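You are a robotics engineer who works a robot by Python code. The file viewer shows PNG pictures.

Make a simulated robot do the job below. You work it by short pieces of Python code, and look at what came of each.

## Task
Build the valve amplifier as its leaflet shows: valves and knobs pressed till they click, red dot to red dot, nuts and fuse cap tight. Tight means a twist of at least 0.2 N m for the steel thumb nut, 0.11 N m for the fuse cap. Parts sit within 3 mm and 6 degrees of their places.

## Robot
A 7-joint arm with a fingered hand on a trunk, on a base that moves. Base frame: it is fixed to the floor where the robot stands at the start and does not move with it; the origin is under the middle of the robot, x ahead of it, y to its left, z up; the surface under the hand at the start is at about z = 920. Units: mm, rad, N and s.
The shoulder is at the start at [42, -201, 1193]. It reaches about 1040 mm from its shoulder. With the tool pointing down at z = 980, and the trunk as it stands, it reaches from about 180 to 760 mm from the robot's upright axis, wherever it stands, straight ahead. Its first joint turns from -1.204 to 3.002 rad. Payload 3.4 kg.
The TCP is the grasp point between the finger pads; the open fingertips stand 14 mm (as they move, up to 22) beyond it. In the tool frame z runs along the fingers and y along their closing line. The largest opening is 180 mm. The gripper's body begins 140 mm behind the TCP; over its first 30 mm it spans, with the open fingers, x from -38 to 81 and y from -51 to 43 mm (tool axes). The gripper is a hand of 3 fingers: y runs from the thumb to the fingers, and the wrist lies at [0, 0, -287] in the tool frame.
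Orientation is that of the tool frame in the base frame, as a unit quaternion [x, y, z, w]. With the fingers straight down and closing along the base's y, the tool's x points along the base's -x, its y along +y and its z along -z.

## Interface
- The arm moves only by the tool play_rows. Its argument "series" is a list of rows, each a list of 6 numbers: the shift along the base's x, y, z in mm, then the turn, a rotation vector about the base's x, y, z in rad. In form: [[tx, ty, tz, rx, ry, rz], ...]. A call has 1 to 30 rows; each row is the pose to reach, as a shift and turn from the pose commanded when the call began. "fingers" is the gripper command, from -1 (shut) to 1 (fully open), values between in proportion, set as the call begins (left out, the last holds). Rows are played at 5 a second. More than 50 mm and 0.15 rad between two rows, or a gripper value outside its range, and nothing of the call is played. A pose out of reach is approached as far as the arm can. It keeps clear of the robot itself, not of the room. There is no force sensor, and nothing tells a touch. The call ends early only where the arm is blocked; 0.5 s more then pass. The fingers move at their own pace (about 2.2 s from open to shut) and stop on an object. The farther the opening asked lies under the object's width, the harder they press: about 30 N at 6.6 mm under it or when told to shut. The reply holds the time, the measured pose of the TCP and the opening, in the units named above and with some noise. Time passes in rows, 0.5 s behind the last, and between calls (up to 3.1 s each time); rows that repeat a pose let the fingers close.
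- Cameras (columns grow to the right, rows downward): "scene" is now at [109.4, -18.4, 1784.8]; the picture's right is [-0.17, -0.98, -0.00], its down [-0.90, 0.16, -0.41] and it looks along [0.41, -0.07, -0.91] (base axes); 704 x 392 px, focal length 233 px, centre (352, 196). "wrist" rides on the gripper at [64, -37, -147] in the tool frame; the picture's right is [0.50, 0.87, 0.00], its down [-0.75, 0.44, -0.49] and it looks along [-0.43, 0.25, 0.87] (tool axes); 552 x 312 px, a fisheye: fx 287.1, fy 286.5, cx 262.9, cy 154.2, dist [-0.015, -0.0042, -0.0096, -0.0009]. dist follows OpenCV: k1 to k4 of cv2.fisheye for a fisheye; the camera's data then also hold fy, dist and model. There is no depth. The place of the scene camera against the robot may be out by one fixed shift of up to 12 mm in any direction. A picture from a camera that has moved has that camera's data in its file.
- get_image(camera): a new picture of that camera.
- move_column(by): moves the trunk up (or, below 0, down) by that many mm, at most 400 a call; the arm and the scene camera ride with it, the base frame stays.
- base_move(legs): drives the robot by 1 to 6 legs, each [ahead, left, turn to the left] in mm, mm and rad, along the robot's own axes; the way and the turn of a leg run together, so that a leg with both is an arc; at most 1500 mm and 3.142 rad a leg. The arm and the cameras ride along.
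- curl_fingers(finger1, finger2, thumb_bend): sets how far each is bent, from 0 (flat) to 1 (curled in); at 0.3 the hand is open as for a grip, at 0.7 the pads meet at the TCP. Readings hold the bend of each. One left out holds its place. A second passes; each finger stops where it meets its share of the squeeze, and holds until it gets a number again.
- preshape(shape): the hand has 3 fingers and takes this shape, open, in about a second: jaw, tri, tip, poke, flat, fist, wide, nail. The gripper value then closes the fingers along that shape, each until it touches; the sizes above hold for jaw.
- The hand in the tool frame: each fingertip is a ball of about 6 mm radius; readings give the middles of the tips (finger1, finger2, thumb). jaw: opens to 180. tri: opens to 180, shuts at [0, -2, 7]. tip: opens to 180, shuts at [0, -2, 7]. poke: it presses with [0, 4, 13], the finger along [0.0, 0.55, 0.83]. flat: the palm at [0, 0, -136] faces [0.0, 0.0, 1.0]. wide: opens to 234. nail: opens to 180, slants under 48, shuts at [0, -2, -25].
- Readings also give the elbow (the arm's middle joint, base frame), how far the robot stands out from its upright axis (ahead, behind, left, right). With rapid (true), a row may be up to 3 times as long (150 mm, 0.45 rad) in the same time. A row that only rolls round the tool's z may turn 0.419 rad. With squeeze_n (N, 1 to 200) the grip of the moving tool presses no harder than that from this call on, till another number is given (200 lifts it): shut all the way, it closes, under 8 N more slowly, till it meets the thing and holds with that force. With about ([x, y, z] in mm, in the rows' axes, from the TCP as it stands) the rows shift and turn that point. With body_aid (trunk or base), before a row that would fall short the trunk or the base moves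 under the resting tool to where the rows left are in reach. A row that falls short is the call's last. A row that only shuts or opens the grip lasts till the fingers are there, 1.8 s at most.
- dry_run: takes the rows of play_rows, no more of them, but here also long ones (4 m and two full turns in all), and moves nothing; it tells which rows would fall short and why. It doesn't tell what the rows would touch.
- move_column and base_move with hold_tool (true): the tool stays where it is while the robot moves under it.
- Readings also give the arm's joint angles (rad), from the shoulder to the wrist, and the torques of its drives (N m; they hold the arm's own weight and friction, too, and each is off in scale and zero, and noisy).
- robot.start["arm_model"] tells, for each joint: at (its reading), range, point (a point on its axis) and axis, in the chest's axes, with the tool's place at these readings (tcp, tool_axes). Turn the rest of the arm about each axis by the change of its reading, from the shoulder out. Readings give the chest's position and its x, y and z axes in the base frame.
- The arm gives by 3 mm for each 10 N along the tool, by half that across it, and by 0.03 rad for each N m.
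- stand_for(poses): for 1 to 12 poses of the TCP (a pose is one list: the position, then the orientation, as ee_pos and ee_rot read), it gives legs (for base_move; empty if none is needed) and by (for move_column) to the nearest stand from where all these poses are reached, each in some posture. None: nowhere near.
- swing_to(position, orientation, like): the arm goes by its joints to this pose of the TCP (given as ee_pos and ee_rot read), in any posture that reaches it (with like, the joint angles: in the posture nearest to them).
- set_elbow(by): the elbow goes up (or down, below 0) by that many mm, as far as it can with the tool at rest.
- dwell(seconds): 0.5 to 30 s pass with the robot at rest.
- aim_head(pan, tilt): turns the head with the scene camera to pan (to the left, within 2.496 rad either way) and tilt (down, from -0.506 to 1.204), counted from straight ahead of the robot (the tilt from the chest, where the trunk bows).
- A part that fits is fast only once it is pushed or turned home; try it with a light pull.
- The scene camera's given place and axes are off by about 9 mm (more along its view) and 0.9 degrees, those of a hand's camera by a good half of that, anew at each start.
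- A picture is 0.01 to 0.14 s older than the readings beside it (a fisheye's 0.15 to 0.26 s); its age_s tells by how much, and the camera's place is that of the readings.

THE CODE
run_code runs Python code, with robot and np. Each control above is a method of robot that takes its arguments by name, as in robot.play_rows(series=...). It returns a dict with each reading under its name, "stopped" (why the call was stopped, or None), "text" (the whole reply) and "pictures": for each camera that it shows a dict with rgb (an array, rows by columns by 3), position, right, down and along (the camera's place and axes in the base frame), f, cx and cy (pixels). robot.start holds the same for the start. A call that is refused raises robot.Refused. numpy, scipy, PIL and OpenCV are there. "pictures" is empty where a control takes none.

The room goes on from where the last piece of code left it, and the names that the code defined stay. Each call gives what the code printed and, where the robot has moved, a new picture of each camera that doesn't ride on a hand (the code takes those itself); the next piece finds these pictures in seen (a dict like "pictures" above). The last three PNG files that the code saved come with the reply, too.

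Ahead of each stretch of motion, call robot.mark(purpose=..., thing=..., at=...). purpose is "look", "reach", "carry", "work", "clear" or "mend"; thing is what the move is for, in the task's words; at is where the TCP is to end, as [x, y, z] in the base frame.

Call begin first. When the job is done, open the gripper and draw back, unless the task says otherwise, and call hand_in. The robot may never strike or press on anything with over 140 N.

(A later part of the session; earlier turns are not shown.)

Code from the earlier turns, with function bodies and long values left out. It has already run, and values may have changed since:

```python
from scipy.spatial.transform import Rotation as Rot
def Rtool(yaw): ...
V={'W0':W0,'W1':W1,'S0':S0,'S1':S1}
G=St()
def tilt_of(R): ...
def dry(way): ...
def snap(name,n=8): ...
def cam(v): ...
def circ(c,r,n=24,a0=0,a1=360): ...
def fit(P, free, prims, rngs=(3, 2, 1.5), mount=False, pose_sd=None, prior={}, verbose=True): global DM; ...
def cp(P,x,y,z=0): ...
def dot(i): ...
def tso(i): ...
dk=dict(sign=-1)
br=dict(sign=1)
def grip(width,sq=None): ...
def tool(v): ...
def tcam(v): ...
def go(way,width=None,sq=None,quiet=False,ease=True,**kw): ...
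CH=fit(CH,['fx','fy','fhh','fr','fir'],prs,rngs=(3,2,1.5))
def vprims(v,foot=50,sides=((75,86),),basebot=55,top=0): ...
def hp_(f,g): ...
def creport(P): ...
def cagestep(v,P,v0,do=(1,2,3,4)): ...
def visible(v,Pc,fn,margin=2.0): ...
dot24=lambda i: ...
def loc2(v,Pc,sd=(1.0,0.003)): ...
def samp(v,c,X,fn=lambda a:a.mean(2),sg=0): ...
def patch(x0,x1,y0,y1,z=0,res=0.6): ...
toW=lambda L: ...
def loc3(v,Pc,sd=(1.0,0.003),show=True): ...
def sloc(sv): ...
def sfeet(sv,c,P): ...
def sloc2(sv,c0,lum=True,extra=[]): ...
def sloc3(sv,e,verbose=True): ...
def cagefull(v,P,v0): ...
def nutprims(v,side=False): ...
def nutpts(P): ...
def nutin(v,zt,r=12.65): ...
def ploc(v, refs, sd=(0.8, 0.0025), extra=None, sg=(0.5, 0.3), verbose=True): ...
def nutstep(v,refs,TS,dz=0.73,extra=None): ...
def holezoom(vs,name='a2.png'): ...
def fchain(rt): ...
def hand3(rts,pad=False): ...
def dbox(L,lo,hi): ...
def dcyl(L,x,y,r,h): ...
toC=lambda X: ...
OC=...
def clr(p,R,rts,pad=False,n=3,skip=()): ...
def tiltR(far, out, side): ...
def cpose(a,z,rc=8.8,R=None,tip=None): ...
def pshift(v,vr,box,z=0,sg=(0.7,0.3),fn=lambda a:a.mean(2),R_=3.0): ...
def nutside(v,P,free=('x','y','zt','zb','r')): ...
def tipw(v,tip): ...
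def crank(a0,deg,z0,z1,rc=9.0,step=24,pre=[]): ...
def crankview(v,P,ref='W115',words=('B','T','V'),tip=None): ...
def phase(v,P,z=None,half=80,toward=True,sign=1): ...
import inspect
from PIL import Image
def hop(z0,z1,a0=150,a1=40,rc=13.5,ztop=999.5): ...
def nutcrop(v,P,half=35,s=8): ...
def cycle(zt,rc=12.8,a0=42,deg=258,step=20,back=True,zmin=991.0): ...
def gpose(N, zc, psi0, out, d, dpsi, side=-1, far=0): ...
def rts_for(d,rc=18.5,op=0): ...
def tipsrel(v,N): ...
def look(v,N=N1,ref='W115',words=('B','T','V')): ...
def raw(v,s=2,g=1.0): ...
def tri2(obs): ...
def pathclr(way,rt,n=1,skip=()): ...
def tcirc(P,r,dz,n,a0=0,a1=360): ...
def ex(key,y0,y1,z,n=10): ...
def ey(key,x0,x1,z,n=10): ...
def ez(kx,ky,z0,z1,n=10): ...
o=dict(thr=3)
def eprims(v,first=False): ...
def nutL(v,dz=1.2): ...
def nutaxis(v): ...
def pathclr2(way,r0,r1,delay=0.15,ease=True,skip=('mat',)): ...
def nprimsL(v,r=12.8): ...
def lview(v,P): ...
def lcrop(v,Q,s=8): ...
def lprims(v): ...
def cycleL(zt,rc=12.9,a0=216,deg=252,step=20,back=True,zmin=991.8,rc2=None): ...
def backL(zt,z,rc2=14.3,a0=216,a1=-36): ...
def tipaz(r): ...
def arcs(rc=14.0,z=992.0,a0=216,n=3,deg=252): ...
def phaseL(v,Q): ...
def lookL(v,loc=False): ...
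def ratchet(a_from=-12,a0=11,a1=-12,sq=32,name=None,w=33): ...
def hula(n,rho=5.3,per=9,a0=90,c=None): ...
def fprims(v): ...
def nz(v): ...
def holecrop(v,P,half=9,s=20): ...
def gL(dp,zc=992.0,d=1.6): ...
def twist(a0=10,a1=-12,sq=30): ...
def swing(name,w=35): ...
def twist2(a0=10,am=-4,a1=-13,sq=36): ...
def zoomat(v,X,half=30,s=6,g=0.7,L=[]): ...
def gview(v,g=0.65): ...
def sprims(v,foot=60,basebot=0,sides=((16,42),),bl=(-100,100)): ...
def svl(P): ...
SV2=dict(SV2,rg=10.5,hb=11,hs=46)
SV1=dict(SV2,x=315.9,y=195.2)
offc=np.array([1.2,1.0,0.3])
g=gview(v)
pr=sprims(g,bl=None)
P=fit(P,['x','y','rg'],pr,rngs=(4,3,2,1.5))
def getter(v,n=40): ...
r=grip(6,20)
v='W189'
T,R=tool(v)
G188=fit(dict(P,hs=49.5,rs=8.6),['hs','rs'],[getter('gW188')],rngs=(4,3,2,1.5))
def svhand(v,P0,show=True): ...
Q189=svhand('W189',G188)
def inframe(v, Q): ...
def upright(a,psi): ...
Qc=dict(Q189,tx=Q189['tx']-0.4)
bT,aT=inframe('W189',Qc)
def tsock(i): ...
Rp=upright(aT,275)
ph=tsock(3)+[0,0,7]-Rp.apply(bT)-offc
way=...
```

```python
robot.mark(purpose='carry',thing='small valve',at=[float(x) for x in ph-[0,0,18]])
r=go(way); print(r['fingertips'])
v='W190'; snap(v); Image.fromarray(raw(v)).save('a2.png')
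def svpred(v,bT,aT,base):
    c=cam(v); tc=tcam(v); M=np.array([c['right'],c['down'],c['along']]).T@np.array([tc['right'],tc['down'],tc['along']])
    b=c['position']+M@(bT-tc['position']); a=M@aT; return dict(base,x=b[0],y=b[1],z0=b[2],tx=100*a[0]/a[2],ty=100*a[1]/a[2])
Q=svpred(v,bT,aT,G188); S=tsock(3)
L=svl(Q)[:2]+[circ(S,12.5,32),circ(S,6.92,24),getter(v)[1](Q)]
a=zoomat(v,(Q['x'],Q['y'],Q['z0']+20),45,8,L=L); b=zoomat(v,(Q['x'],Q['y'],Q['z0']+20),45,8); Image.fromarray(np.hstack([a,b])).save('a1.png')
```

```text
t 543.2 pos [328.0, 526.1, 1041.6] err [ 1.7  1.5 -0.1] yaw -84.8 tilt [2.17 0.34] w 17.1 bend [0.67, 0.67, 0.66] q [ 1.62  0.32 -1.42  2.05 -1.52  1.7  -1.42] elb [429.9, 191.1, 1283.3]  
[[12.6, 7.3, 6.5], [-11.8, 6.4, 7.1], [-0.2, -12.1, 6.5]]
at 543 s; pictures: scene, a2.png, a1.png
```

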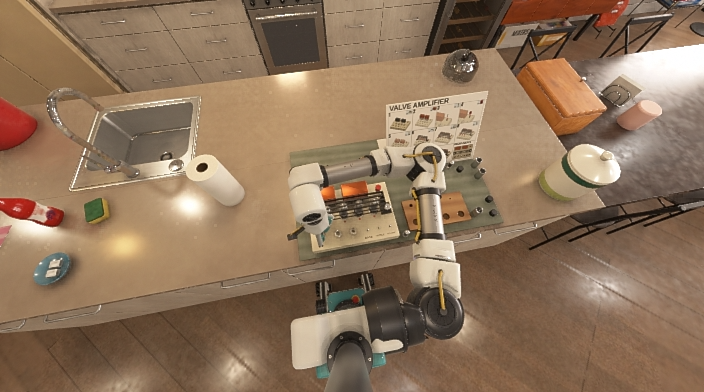

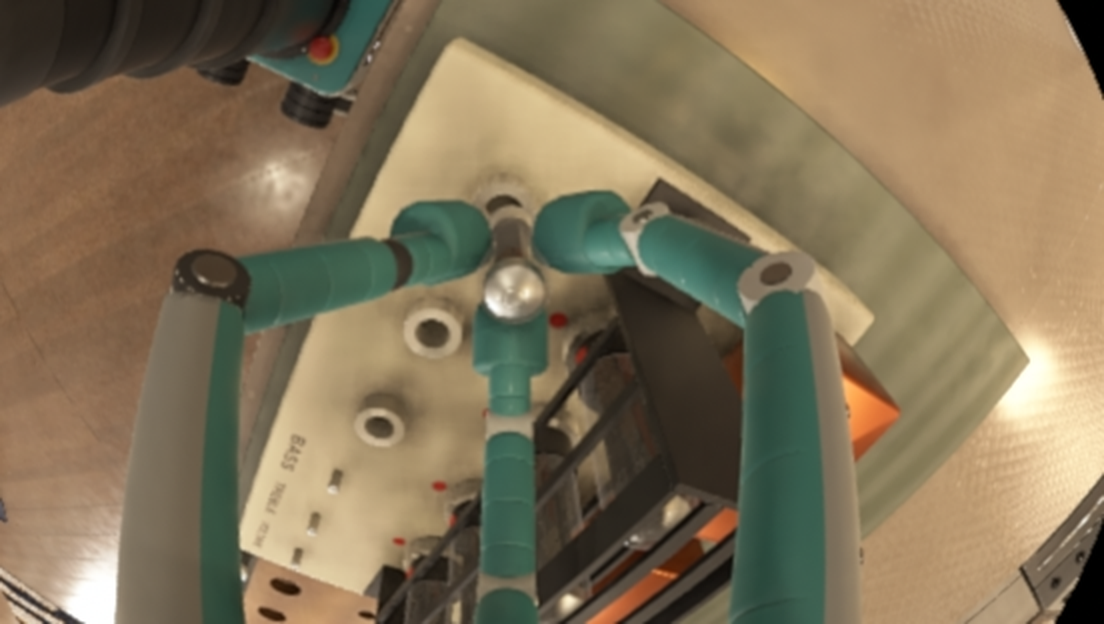

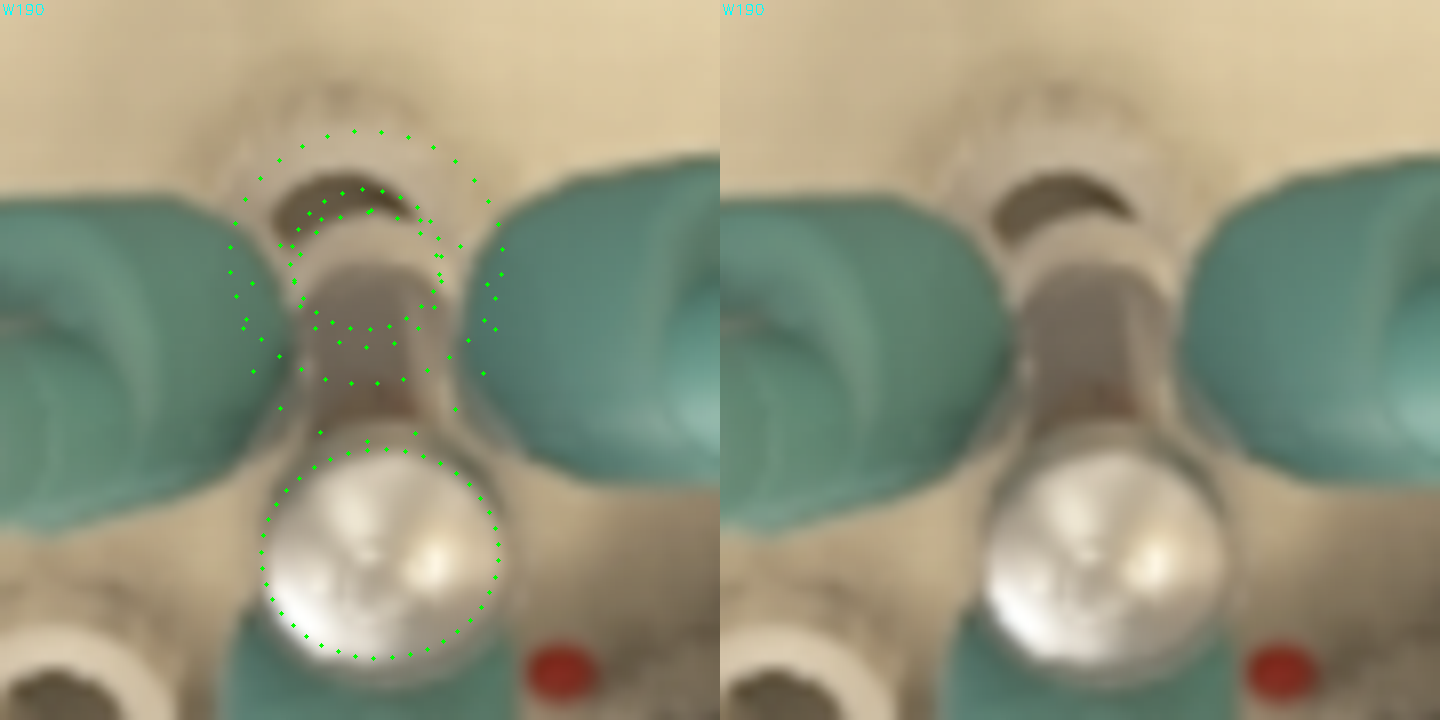

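```python
def locS(v,i,others=None,dots=(1,2,4),arc=True):
    V[v].pop('E',None); S=tsock(i); a0=np.degrees(np.arctan2(*(V[v]['position'][:2]-S[:2])[::-1]))
    others=[j for j in (1,2,3) if j<i] if others is None else others
    pr=[(v,(lambda j:lambda P:tso(j)(CH))(j),dk) for j in others]+[(v,(lambda j:lambda P:dot(j)(CH))(j),dk) for j in dots]
    fit({},[],pr,rngs=(5,3,2,1.5),pose_sd=(1.5,0.003),verbose=False); V[v]['E']=G.last[1][v]
    if arc:
        pa=[(v,lambda P:circ([P['x'],P['y'],S[2]],CH['tir'],24,a0-50,a0+50),dict(dk,usemask=False))]
        Pa=fit(dict(x=S[0],y=S[1]),['x','y'],pa,rngs=(2,1.5,1.2),verbose=False); print('socket arc vs model',np.round([Pa['x']-S[0],Pa['y']-S[1]],2))
        pr+=[(v,lambda P:circ(S,CH['tir'],24,a0-50,a0+50),dict(dk,usemask=False))]
        fit({},[],pr,rngs=(2,1.5),pose_sd=(1.5,0.003),verbose=False); V[v]['E']=G.last[1][v]
    print(v,'E',V[v]['E'].round(4)); return pr
def svstep(v,i,arc=True,foot=True,**kw):
    if v not in V: snap(v)
    pr0=locS(v,i,arc=arc,**kw); Q0=svpred(v,bT,aT,G188); g=gview(v); S=tsock(i)
    pr=[getter(g)]+([(q[0],q[1],dict(q[2],thr=1.5,usemask=False)) for q in vprims(g,foot=35,sides=(),basebot=0)] if foot else [])
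    Q=fit(Q0,['x','y','tx','ty'],pr,rngs=(2.5,2,1.5),prior=dict(x=0.7,y=0.7,tx=1.5,ty=1.5))
    print('pred foot-socket',np.round([Q0['x']-S[0],Q0['y']-S[1],Q0['z0']-S[2]],2),'tilt%',round(Q0['tx'],1),round(Q0['ty'],1),'| fit',np.round([Q['x']-S[0],Q['y']-S[1]],2),round(Q['tx'],1),round(Q['ty'],1))
    L=[q[1](Q) for q in pr]+[q[1]({}) for q in pr0]; X=(Q['x'],Q['y'],Q['z0']+20)
    Image.fromarray(np.hstack([zoomat(v,X,45,7,L=L),zoomat(v,X,45,7)])).save('a1.png'); return Q,Q0
Q,Q0=svstep('W190',3)
```

```text
socket arc vs model [-0.34  0.09]
W190 E [ 2.2946  0.1062 -0.092  -0.0016 -0.0015  0.002 ]
n 56 med|res| px 0.25 cost 34 x=331.38(0.25) y=525.64(0.26) tx=0.44(0.50) ty=0.14(0.53)
pred foot-socket [2.43 0.41 6.7 ] tilt% 0.3 0.2 | fit [2.97 0.24] 0.4 0.1
at 543 s; pictures: a1.png
```

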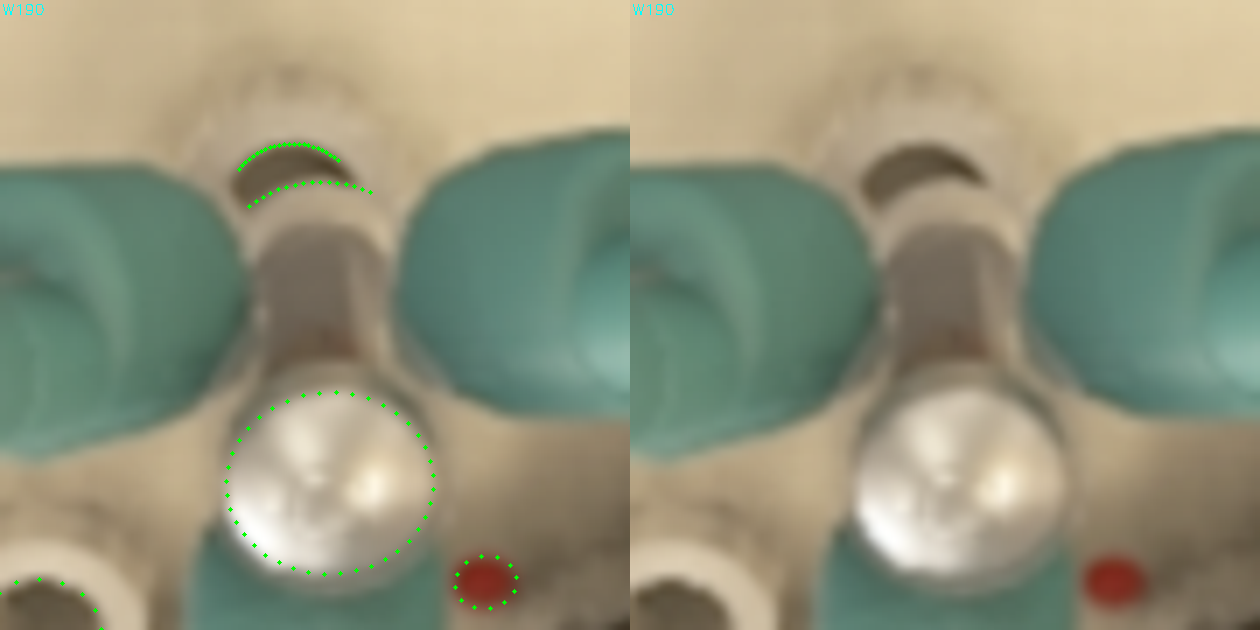

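```python
for v in ('W187','W188'):
    V[v].pop('E',None)
    pr=[(v,lambda P:circ([424.45,259.8,995.6],12.85,32),dict(thr=3)),(v,ex('fn',-161,-130,2.4),o),(v,ex('ff',-161,-130,2.4),o),(v,ey('fe',-22,22,2.4),o),(v,ey('hr',-110,110,0,30),o)]
    F=fit(dict(fn=-24.0,ff=25.2,fe=-164.2,hr=-170.9),['fn','ff','fe','hr'],pr,rngs=(4,3,2,1.5),pose_sd=(1.5,0.003),prior=dict(fn=.4,ff=.4,fe=.6,hr=.7)); V[v]['E']=G.last[1][v]
vs=[gview(v) for v in ('W187','W188','W130','W131','W118','W144')]
pr=[q for v in vs for q in sprims(v,bl=None,foot=50)]
S2=fit(dict(SV2,x=387.5,y=197.3),['x','y','rg','hb'],pr,rngs=(3,2,1.5))
for v in vs: Pq=fit(S2,['x','y'],sprims(v,bl=None,foot=50),rngs=(3,2,1.5))
pr=[getter(v) for v in ('gW187','gW188','gW118')]
S3=fit(dict(S2,hs=51,rs=8.2),['x','y','hs','rs'],pr,rngs=(3,2,1.5))
Image.fromarray(np.hstack([zoomat(v[1:],(S2['x'],S2['y'],955),36,4,L=svl(S2)[:2]) for v in vs[:5]])).save('a1.png')
```

```text
n 92 med|res| px 0.09 cost 19 fn=-24.72(0.12) ff=25.17(0.12) fe=-162.74(0.11) hr=-169.33(0.10)
W187 [ 1.7989  0.207   0.3219 -0.0006 -0.0012  0.0021]
n 91 med|res| px 0.14 cost 29 fn=-24.96(0.11) ff=25.14(0.12) fe=-162.80(0.11) hr=-169.06(0.10)
W188 [ 2.0446  1.8201  1.1328  0.0002 -0.0018  0.0019]
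n 189 med|res| px 0.30 cost 186 x=388.65(0.04) y=197.85(0.04) rg=10.88(0.03) hb=9.48(0.14)
n 32 med|res| px 0.10 cost 4 x=388.63(0.06) y=198.01(0.07)
n 32 med|res| px 0.08 cost 3 x=388.41(0.05) y=198.08(0.06)
n 32 med|res| px 0.26 cost 12 x=388.79(0.11) y=197.66(0.07)
n 32 med|res| px 0.19 cost 10 x=389.02(0.10) y=197.60(0.08)
n 32 med|res| px 0.10 cost 4 x=389.92(0.08) y=196.58(0.07)
n 32 med|res| px 0.07 cost 2 x=388.58(0.06) y=198.14(0.07)
n 118 med|res| px 0.39 cost 185 x=388.84(0.05) y=196.82(0.10) hs=47.66(0.23) rs=8.38(0.03)
at 543 s; pictures: a1.png
```

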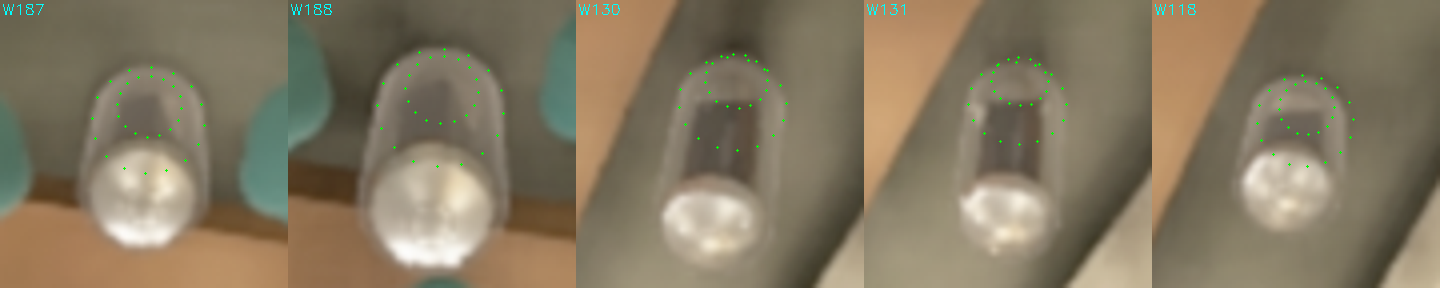

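```python
S2=dict(S2,hb=9.6)
S2b=fit(S2,['x','y'],sprims(gview('W188'),bl=None,foot=50),rngs=(2,1.5)); S2b=dict(S2b,x=(S2b['x']+S2['x'])/2,y=(S2b['y']+S2['y'])/2)
G188=fit(dict(S2b,hs=50,rs=8.2),['hs','rs'],[getter('gW188')],rngs=(4,3,2,1.5))
V['W189']['E']=V['W188']['E']; Q188=svhand('W188',G188,False); Q189=svhand('W189',G188,False)
bT,aT=inframe('W189',dict(Q189,tx=Q189['tx']-Q188['tx'],ty=Q189['ty']-Q188['ty'],x=Q189['x']+Q188['tx']*0.3,y=Q189['y']+Q188['ty']*0.3)); print(bT,aT)
Q,Q0=svstep('W190',3)
S=tsock(3); d=np.array([Q['x']-S[0],Q['y']-S[1],0])
r=go([(G.p-d*0.9+[0,0,-4.0],G.R,3)]); Q,Q0=svstep('W191',3)
```

```text
n 32 med|res| px 0.08 cost 3 x=388.40(0.05) y=198.12(0.06)
n 40 med|res| px 0.21 cost 17 hs=50.12(0.11) rs=8.29(0.04)
n 56 med|res| px 0.15 cost 16 x=388.30(0.14) y=198.15(0.09) tx=0.27(0.31) ty=-0.35(0.23)
n 56 med|res| px 0.19 cost 24 x=388.35(0.16) y=197.46(0.10) tx=5.39(0.35) ty=-1.41(0.25)
[-1.46436957 -0.37857647 45.5322371 ] [ 0.00321636  0.04631014 -0.99892193]
socket arc vs model [-0.34  0.09]
W190 E [ 2.2946  0.1062 -0.092  -0.0016 -0.0015  0.002 ]
n 56 med|res| px 0.25 cost 35 x=332.04(0.24) y=524.74(0.26) tx=0.75(0.50) ty=-0.19(0.54)
pred foot-socket [ 3.24 -0.53  5.59] tilt% 0.6 0.2 | fit [ 3.63 -0.67] 0.8 -0.2
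t 544.2 pos [323.5, 528.2, 1036.8] err [ 0.5  3.  -0.9] yaw -84.8 tilt [2.17 0.34] w 17.1 bend [0.67, 0.67, 0.66] q [ 1.62  0.31 -1.43  2.06 -1.52  1.7  -1.41] elb [431.0, 195.5, 1277.8]  
socket arc vs model [0. 0.]
W191 E [ 0.8108  0.6168  0.8332  0.004  -0.0027  0.0038]
n 56 med|res| px 0.27 cost 35 x=327.99(0.26) y=526.82(0.31) tx=0.03(0.54) ty=-1.45(0.64)
pred foot-socket [-1.17  1.17  3.  ] tilt% 0.3 -0.3 | fit [-0.42  1.41] 0.0 -1.4
at 544 s; pictures: scene, a1.png
```

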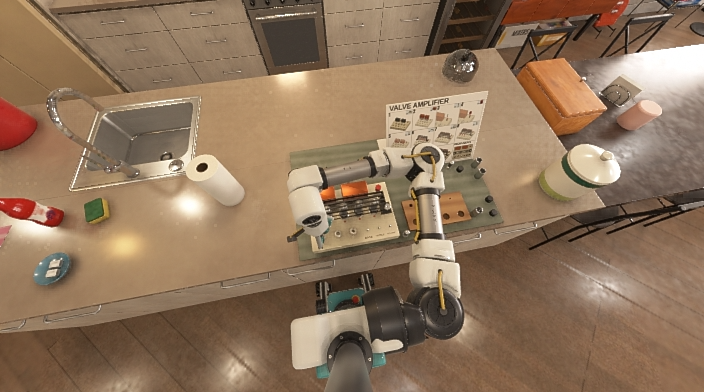

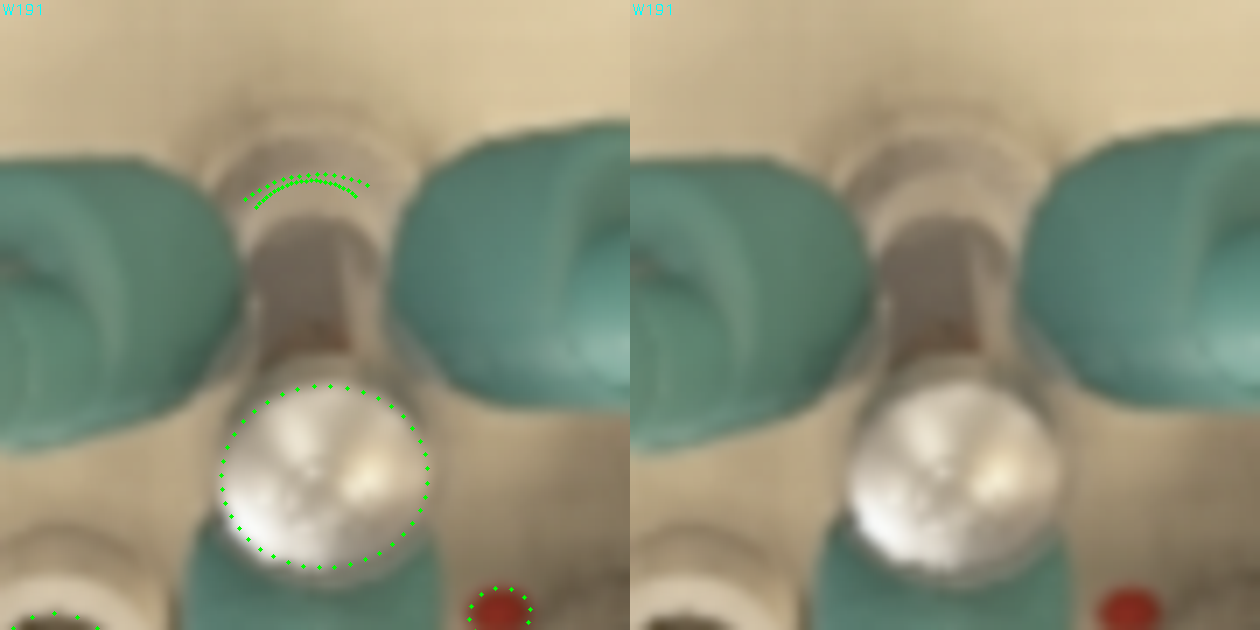

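```python
Qa,_=svstep('W190',3); bT,aT=inframe('W190',Qa)
Q,Q0=svstep('W191',3,arc=False,foot=False)
d=np.array([Q0['x']-S[0],Q0['y']-S[1],0]); print(d)
r=go([(G.p-d*0.85+[0,0,-1.0],G.R)]); Q,Q0=svstep('W192',3,arc=False,foot=False)
```

```text
socket arc vs model [-0.34  0.09]
W190 E [ 2.2946  0.1062 -0.092  -0.0016 -0.0015  0.002 ]
n 56 med|res| px 0.25 cost 35 x=332.04(0.24) y=524.74(0.26) tx=0.75(0.50) ty=-0.19(0.54)
pred foot-socket [ 3.24 -0.53  5.59] tilt% 0.6 0.2 | fit [ 3.63 -0.67] 0.8 -0.2
W191 E [ 0.8108  0.6168  0.8332  0.004  -0.0027  0.0038]
n 40 med|res| px 0.23 cost 20 x=327.69(0.52) y=526.45(0.51) tx=0.62(1.03) ty=-0.73(1.02)
pred foot-socket [-0.78  1.04  3.  ] tilt% 0.5 -0.7 | fit [-0.71  1.05] 0.6 -0.7
[-0.77960695  1.04016671  0.        ]
t 544.9 pos [324.6, 527.2, 1036.6] err [ 0.9  2.9 -0.1] yaw -84.7 tilt [2.17 0.34] w 17.2 bend [0.67, 0.67, 0.66] q [ 1.61  0.31 -1.43  2.06 -1.52  1.7  -1.41] elb [433.2, 196.1, 1280.2]  
W192 E [ 1.185   0.8247  0.3891  0.0012 -0.0029  0.0038]
n 40 med|res| px 0.23 cost 19 x=327.30(0.51) y=525.89(0.51) tx=0.58(1.02) ty=-0.56(1.03)
pred foot-socket [-1.12  0.51  0.67] tilt% 0.5 -0.5 | fit [-1.1   0.48] 0.6 -0.6
at 545 s; pictures: scene, a1.png
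```

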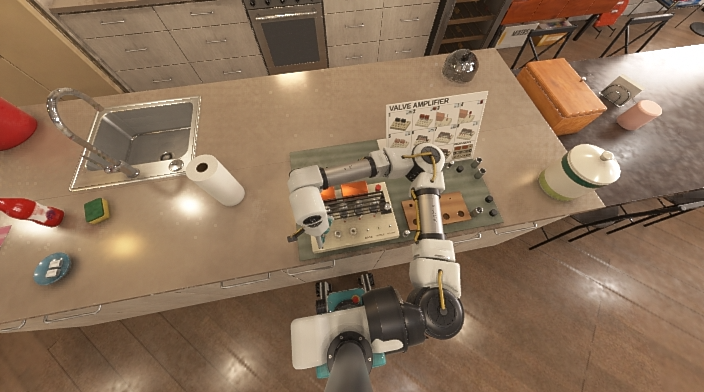

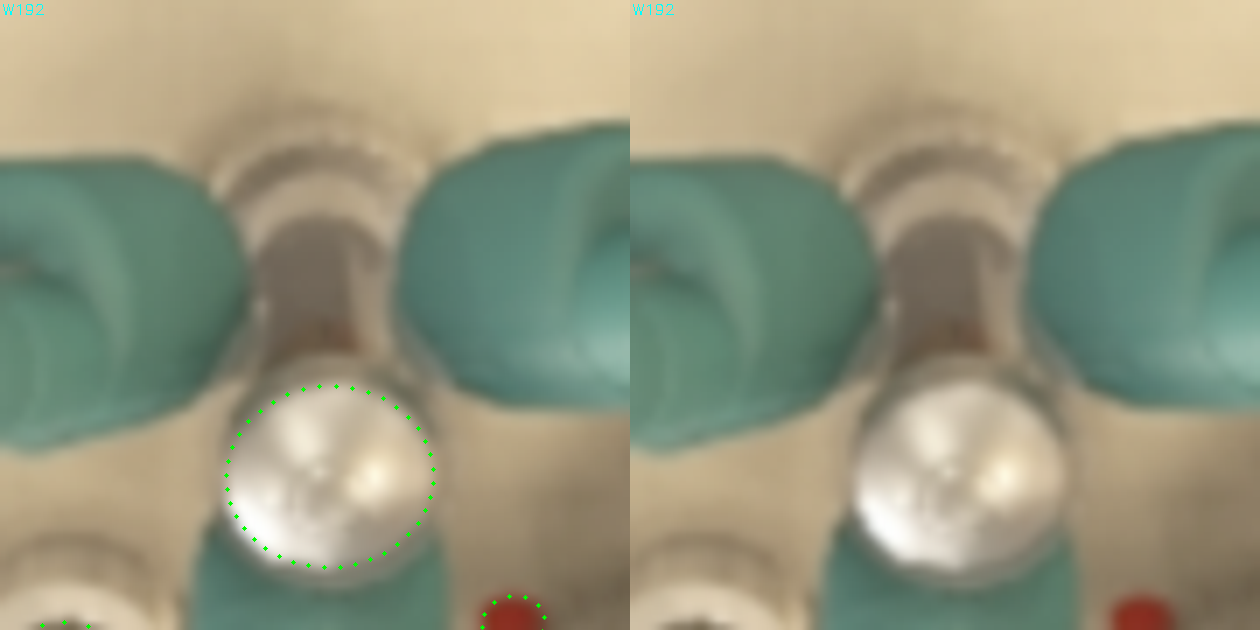

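```python
r0=G.r
r=go([(G.p+[0.7,-0.4,0],G.R),(G.p+[0.7,-0.4,-6.0],G.R,1.5)]); print(r['joint torques'],r0['joint torques']); Q,Q0=svstep('W193',3,arc=False,foot=False)
```

```text
t 546.4 pos [326.0, 525.4, 1031.0] err [1.6 1.5 0.3] yaw -84.8 tilt [2.34 0.35] w 17.2 bend [0.67, 0.67, 0.66] q [ 1.61  0.32 -1.43  2.07 -1.54  1.7  -1.41] elb [433.7, 192.7, 1279.5]  
[23.28, -1.02, 5.93, -1.13, 0.44, -0.09, 0.09] [24.45, -0.29, 6.88, -2.17, 0.53, 0.11, 0.08]
W193 E [ 0.275   1.8607  0.8319  0.0015 -0.0034  0.0033]
n 40 med|res| px 0.16 cost 16 x=328.80(0.51) y=524.47(0.51) tx=0.28(1.02) ty=-0.49(1.02)
pred foot-socket [ 0.42 -0.93 -4.58] tilt% 0.3 -0.5 | fit [ 0.39 -0.93] 0.3 -0.5
at 546 s; pictures: scene, a1.png
```

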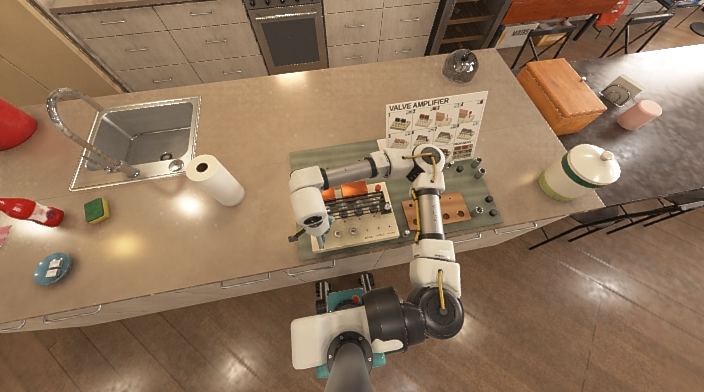

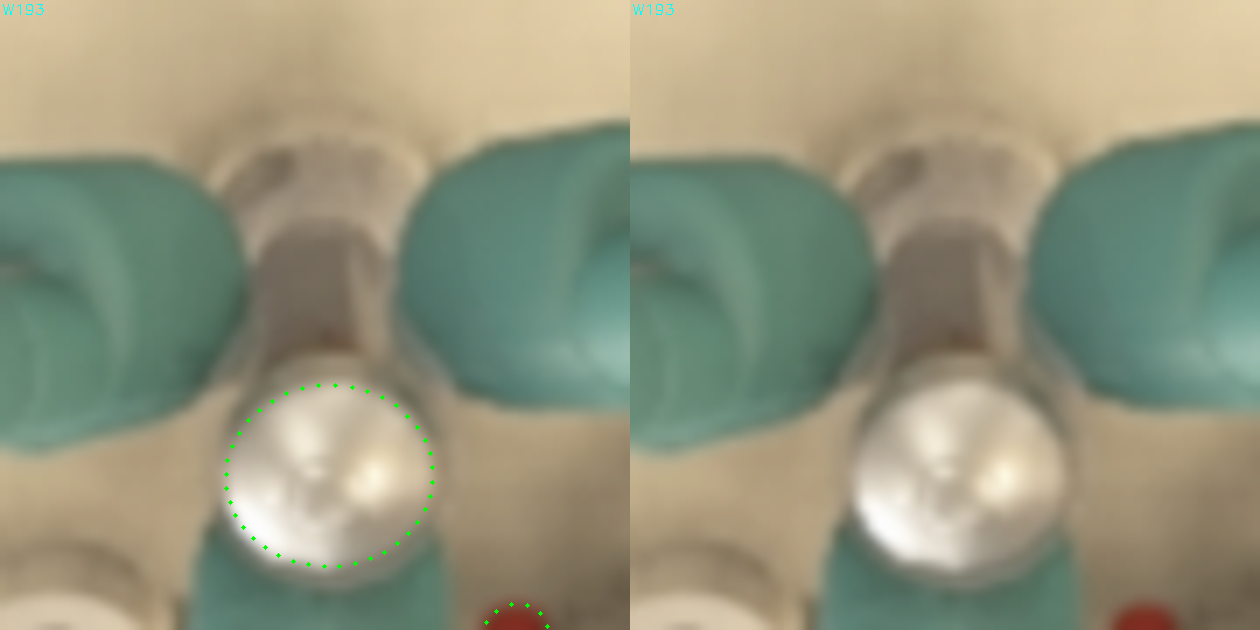

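```python
robot.mark(purpose='work',thing='small valve',at=[float(x) for x in G.p-[0,0,5]])
r=go([(G.p+[-0.2,0.4,-7.0],G.R,2)]); print(r['joint torques'],r['fingertips']); Q,Q0=svstep('W194',3,arc=False,foot=False)
e=r['ee_pos'][2]-G.p[2]
r=go([(G.p+[0,0,-max(2,min(6,7.5-e+1))],G.R,2)]); print(r['joint torques'],r['fingertips']); Q,Q0=svstep('W195',3,arc=False,foot=False)
```

```text
t 547.9 pos [324.8, 525.3, 1026.7] err [0.6 1.  3. ] yaw -84.8 tilt [2.24 0.59] w 17.3 bend [0.67, 0.67, 0.66] q [ 1.6   0.32 -1.44  2.07 -1.55  1.69 -1.41] elb [429.7, 194.9, 1277.1]  
[21.12, -1.37, 4.76, -0.61, 0.46, -0.21, 0.08] [[12.7, 7.8, 6.0], [-11.8, 6.4, 7.1], [-0.2, -12.1, 6.5]]
W194 E [ 0.4483  0.9655 -0.2945  0.0022 -0.0032  0.0044]
n 40 med|res| px 0.27 cost 20 x=327.64(0.54) y=524.90(0.52) tx=-0.33(1.07) ty=-0.88(1.03)
pred foot-socket [-0.6  -0.42 -8.89] tilt% 0.1 -0.7 | fit [-0.76 -0.5 ] -0.3 -0.9
t 549.0 pos [325.2, 524.9, 1022.4] err [1.  0.6 4.2] yaw -84.8 tilt [2.24 0.59] w 17.3 bend [0.67, 0.67, 0.66] q [ 1.59  0.32 -1.44  2.07 -1.56  1.69 -1.41] elb [433.0, 195.2, 1270.7]  
[19.74, -0.39, 4.54, 0.23, 0.6, -0.12, 0.21] [[12.7, 7.8, 6.0], [-11.8, 6.4, 7.1], [-0.2, -12.1, 6.5]]
W195 E [ 0.1772  0.7168 -0.1579  0.0028 -0.0033  0.0031]
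n 40 med|res| px 0.26 cost 18 x=328.20(0.55) y=524.80(0.53) tx=-0.26(1.10) ty=-1.09(1.06)
pred foot-socket [  0.01  -0.46 -12.78] tilt% 0.2 -0.8 | fit [-0.2 -0.6] -0.3 -1.1
at 549 s; pictures: scene, a1.png
```

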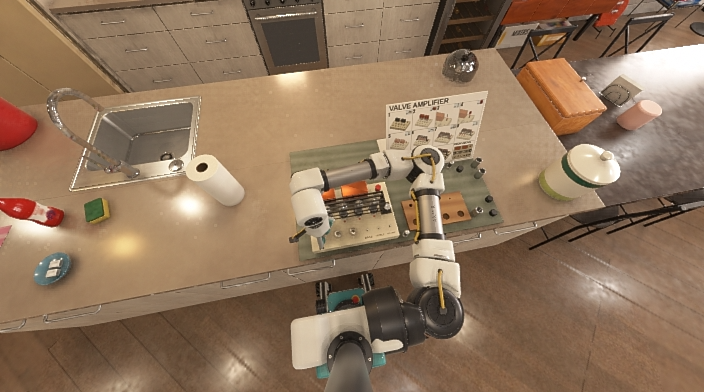

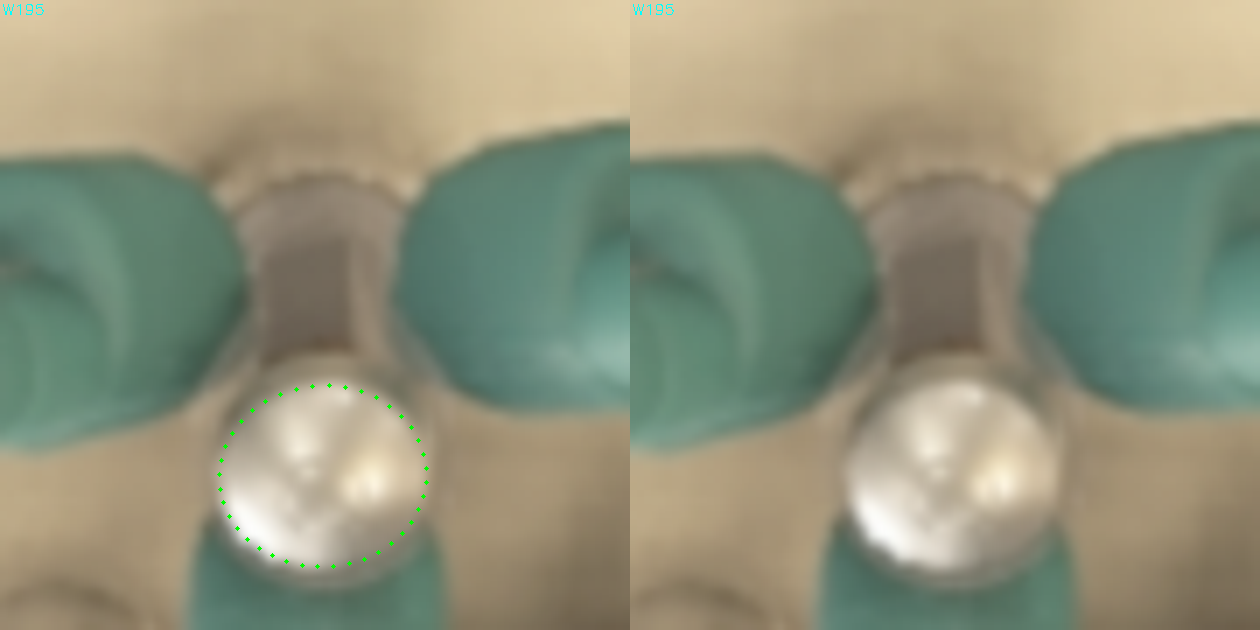

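```python
r=go([(G.p+[0,0,-3.5],G.R,2)]); print(r['joint torques']); zp=r['ee_pos'][2]; e=zp-G.p[2]; Q,Q0=svstep('W196',3,arc=False,foot=False)
if e>6.3:
    r=go([(G.p+[0,0,e+3.2],G.R,4)]); print(r['joint torques']); Q,Q0=svstep('W197',3,arc=False,foot=False)
    X=(Q['x'],Q['y'],Q['z0']+20); Image.fromarray(np.hstack([zoomat(v,X,40,6) for v in ('W194','W196','W197')])).save('a1.png')
```

```text
t 550.1 pos [325.4, 524.6, 1022.0] err [1.2 0.3 7.3] yaw -84.7 tilt [2.4 0.6] w 17.7 bend [0.67, 0.67, 0.66] q [ 1.59  0.32 -1.44  2.07 -1.56  1.68 -1.42] elb [431.2, 191.5, 1273.9]  
[17.79, -0.93, 1.91, 0.02, 0.28, -0.03, 0.06]
W196 E [ 0.3236  0.7853  0.7247  0.0031 -0.004   0.0027]
n 40 med|res| px 0.19 cost 20 x=329.04(0.52) y=524.10(0.58) tx=0.46(1.03) ty=-1.55(1.15)
pred foot-socket [  0.56  -1.02 -13.9 ] tilt% 0.3 -0.9 | fit [ 0.63 -1.3 ] 0.5 -1.5
t 551.2 pos [325.5, 525.6, 1022.4] err [ 1.3  1.3 -2.8] yaw -84.8 tilt [2.09 0.42] w 17.4 bend [0.67, 0.67, 0.66] q [ 1.6   0.32 -1.44  2.07 -1.55  1.69 -1.41] elb [432.0, 191.6, 1274.4]  
[26.03, -1.59, 7.37, -0.73, 0.99, -0.12, 0.12]
W197 E [ 0.0289  2.0429  1.1199  0.0027 -0.002   0.0006]
n 40 med|res| px 0.26 cost 21 x=328.30(0.57) y=524.40(0.52) tx=0.05(1.14) ty=-0.78(1.04)
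pred foot-socket [  0.16  -0.92 -12.01] tilt% 0.7 -0.6 | fit [-0.1 -1. ] 0.1 -0.8
at 551 s; pictures: scene, a1.png
```

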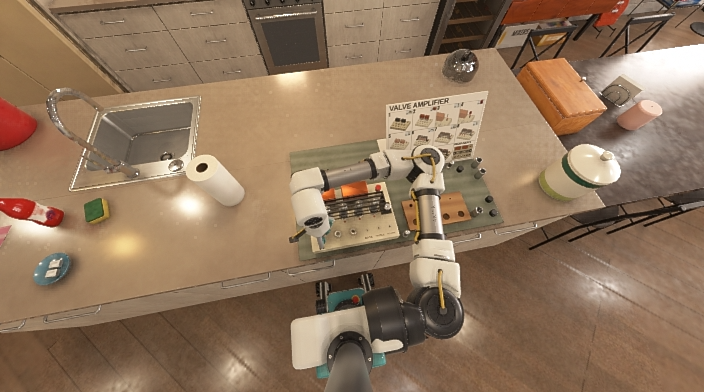

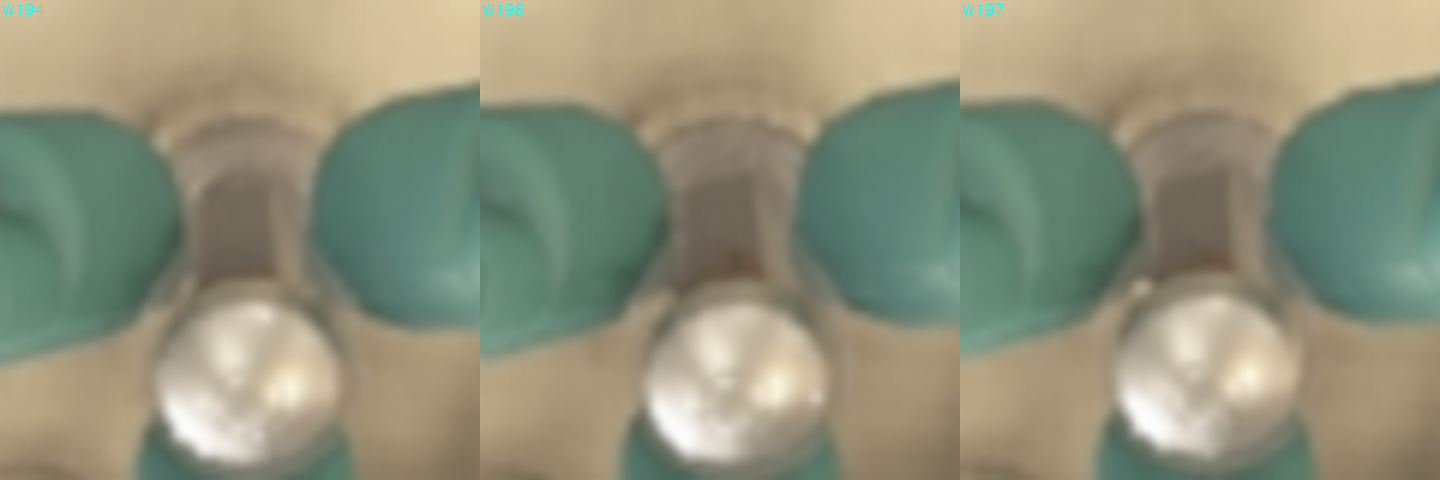

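```python
p0=G.p.copy(); robot.mark(purpose='clear',thing='small valve',at=[float(x) for x in p0+[0,0,36]])
r=go([(p0+[0,0,-2.0],G.R),(p0+[0,0,-2.0],G.R),(p0+[0,0,8],G.R),(p0+[-3,-1,34],Rtool(275),14)],width=36,ease=False)
robot.mark(purpose='reach',thing='small valve',at=[315.9,195.2,973.0])
del OC['sv2']
way=[((312,470,1072),272),((312,240,1050),250),((314.5,195,1028),247,30),((314.6,194.6,1003),247,16)]
pathclr(way,24,skip=('mat',))
r=go(way,width=37,sq=20)
v='W198'; snap(v); Image.fromarray(raw(v)).save('a2.png')
def svpick(v,P0):
    if v not in V: snap(v)
    g=gview(v); P=fit(dict(G188,x=P0['x'],y=P0['y']),['x','y'],sprims(g,bl=None,foot=50)+[getter(g)],rngs=(5,3,2,1.5)); T,R=tool(v)
    print('TCP',T.round(1),'valve in tool',R.inv().apply([P['x']-T[0],P['y']-T[1],0]).round(2))
    Image.fromarray(zoomat(v,(P['x'],P['y'],960),45,8,L=svl(P)[:2]+[getter(g)[1](P)])).save('a1.png'); return P
P=svpick(v,SV1)
```

```text
t 552.8 pos [323.1, 525.0, 1060.4] err [1.9 1.7 1.2] yaw -84.7 tilt [-0.33  0.15] w 35.9 bend [0.62, 0.62, 0.62] q [ 1.62  0.32 -1.4   2.03 -1.46  1.72 -1.44] elb [430.0, 191.7, 1294.2]  
15 [('cage', 27.7), ('cage', 31.9), ('cage', 31.9), ('cage', 32.1), ('cage', 32.3), ('cage', 32.6), ('cage', 33.0), ('cage', 33.5), ('cage', 36.1), ('chassis', 40.1), ('chassis', 29.2), ('chassis', 21.5), ('chassis', 19.9), ('chassis', 19.8), ('chassis', 19.8)]
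t 556.0 pos [315.2, 194.0, 1002.7] err [ 0.6 -0.6 -0.3] yaw -113.0 tilt [-0.32  0.06] w 37.6 bend [0.62, 0.62, 0.62] q [ 1.38  1.46 -1.31  2.39 -1.54  1.63 -1.74] elb [153.6, -114.9, 1271.6]  
n 72 med|res| px 0.15 cost 17 x=313.05(0.04) y=195.34(0.04)
TCP [ 312.7  193.8 1003.8] valve in tool [ 1.55 -0.3  -0.  ]
at 556 s; pictures: scene, a2.png, a1.png
```

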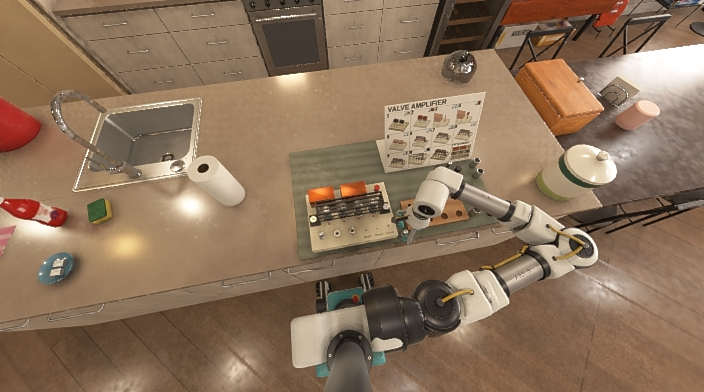

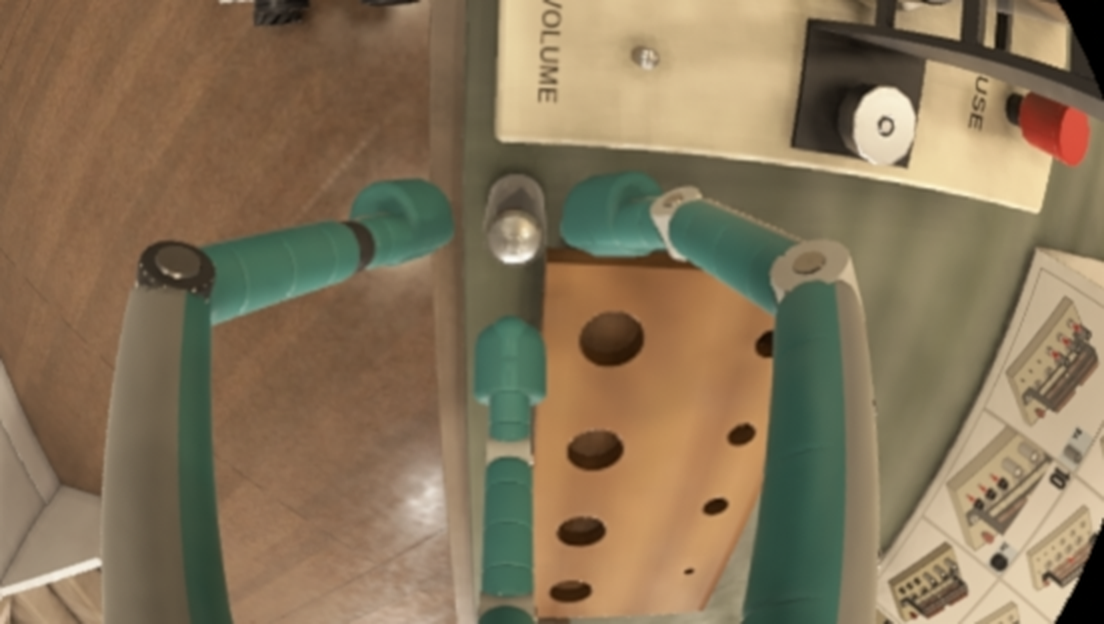

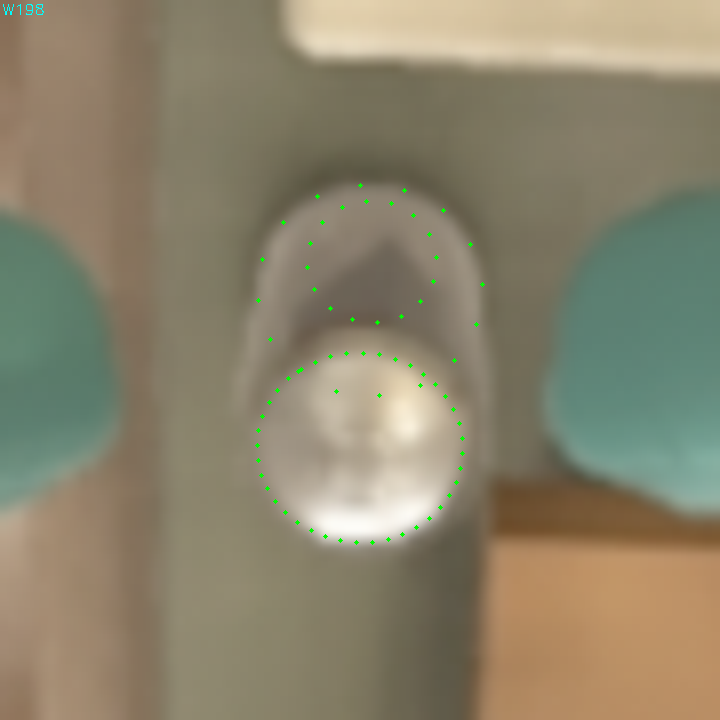

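```python
EQ=np.array([-0.8,0.6,0])
def offs(v,P): T,R=tool(v); d=np.array([P['x']-T[0],P['y']-T[1],0])-R.apply(EQ); d[2]=0; return d
d=offs('W198',P)-[0.5,1.0,0]; print(d)
r=go([(G.p+d+[0,0,-12],G.R,12),(G.p+d+[0,0,-30.5],G.R,9)])
P=svpick('W199',P); print(offs('W199',P))
```

```text
[-0.40829469  1.51062244  0.        ]
t 557.5 pos [315.8, 197.0, 972.8] err [1.6 0.9 0.3] yaw -113.1 tilt [-0.32  0.06] w 37.6 bend [0.62, 0.62, 0.62] q [ 1.32  1.45 -1.35  2.39 -1.62  1.57 -1.74] elb [155.0, -112.3, 1267.9]  
n 72 med|res| px 0.15 cost 17 x=315.38(0.04) y=195.25(0.04)
TCP [315.6 195.8 974.5] valve in tool [-0.62 -0.    0.  ]
[-0.48149949  0.40587038  0.        ]
at 558 s; pictures: scene, a1.png
```

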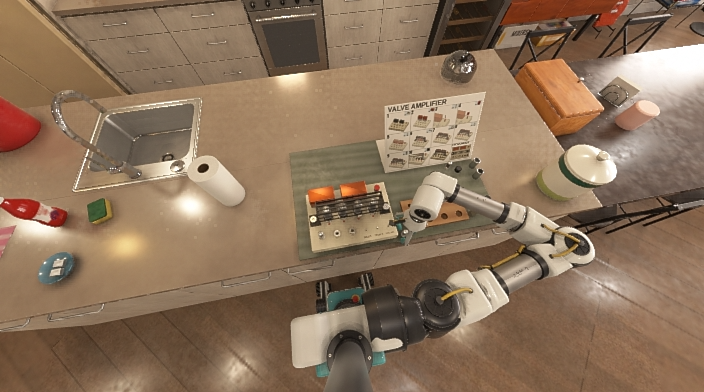

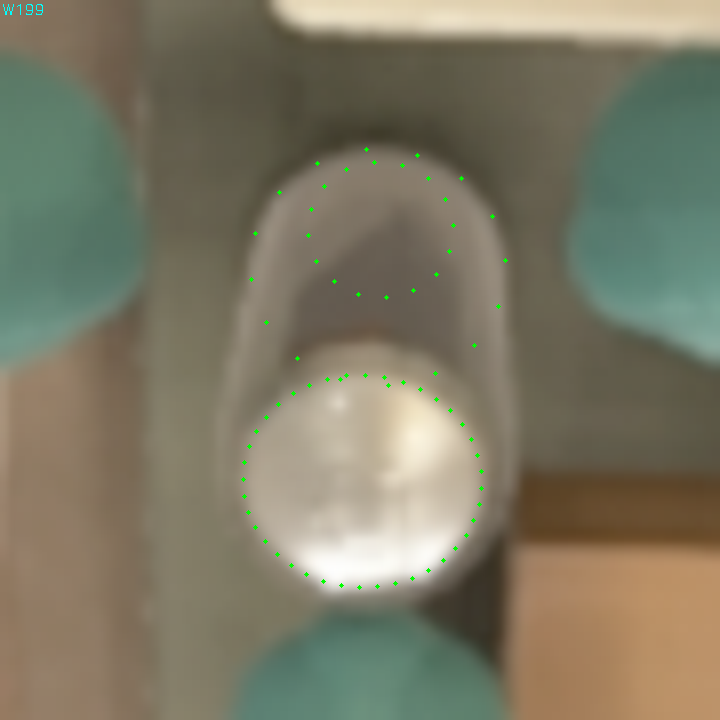

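```python
def svgrab(vo,vc,P):
    r=grip(6,20); print(r['fingertips']); snap(vc)
    z0=tool(vc)[0][2]-(r['ee_pos'][2]-928.6); z0o=tool(vo)[0][2]-(r['ee_pos'][2]-928.6)
    Qo=svhand(vo,dict(P,z0=z0o),False); Qc=svhand(vc,dict(P,z0=z0))
    b,a=inframe(vc,dict(Qc,tx=Qc['tx']-Qo['tx'],ty=Qc['ty']-Qo['ty'],x=Qc['x']+Qo['tx']*0.3,y=Qc['y']+Qo['ty']*0.3)); b=b+0.6*np.array([0.866,-0.5,0]); print(b,a); return b,a
bT,aT=svgrab('W199','W200',P)
Rp=upright(aT,275); ph=tsock(2)+[0,0,6]-Rp.apply(bT)-offc-[1.5,0,0]; print(ph,tilt_of(Rp))
OC['sv3']=dcyl(-72,125,11,0,56) if False else OC.get('sv3',None)
OC.pop('sv3'); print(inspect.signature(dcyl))
way=[(G.p+[0,0,14],G.R,14),(G.p+[0,-1,52],G.R,38),((318,235,1066),258,45),((324,330,1066),272),(ph+[-2,-22,20],Rp),(ph,Rp,16)]
pathclr(way,15,skip=('mat',))
robot.mark(purpose='carry',thing='small valve',at=[float(x) for x in ph-[0,0,18]])
r=go(way); print(r['fingertips'])
Q,Q0=svstep('W201',2,dots=(1,2,3)); Image.fromarray(raw('W201')).save('a2.png')
```

```text
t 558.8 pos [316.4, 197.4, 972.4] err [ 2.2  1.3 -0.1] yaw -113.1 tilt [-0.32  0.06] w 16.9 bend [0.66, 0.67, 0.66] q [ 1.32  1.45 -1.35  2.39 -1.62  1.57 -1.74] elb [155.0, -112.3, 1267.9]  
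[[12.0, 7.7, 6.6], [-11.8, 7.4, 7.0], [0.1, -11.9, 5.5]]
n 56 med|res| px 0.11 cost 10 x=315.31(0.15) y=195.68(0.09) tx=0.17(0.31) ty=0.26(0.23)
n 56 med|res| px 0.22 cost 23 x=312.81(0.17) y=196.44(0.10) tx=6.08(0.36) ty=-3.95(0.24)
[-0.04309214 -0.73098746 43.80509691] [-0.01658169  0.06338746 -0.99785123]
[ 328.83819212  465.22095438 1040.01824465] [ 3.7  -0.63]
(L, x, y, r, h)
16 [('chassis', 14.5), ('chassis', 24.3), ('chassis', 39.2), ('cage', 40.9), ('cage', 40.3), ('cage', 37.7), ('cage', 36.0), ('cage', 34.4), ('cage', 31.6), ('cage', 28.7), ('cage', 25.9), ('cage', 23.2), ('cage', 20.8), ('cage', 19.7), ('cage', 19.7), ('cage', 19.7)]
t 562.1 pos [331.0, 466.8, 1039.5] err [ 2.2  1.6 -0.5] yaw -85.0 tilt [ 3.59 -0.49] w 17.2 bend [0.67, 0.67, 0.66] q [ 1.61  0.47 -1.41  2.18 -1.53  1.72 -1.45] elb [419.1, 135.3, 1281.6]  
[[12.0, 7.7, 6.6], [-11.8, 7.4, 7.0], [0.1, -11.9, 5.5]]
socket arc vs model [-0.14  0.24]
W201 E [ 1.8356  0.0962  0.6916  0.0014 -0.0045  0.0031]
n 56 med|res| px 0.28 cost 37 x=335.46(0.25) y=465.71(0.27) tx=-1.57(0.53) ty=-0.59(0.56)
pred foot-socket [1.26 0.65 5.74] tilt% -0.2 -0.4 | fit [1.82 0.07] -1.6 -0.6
at 562 s; pictures: scene, a1.png, a2.png
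```

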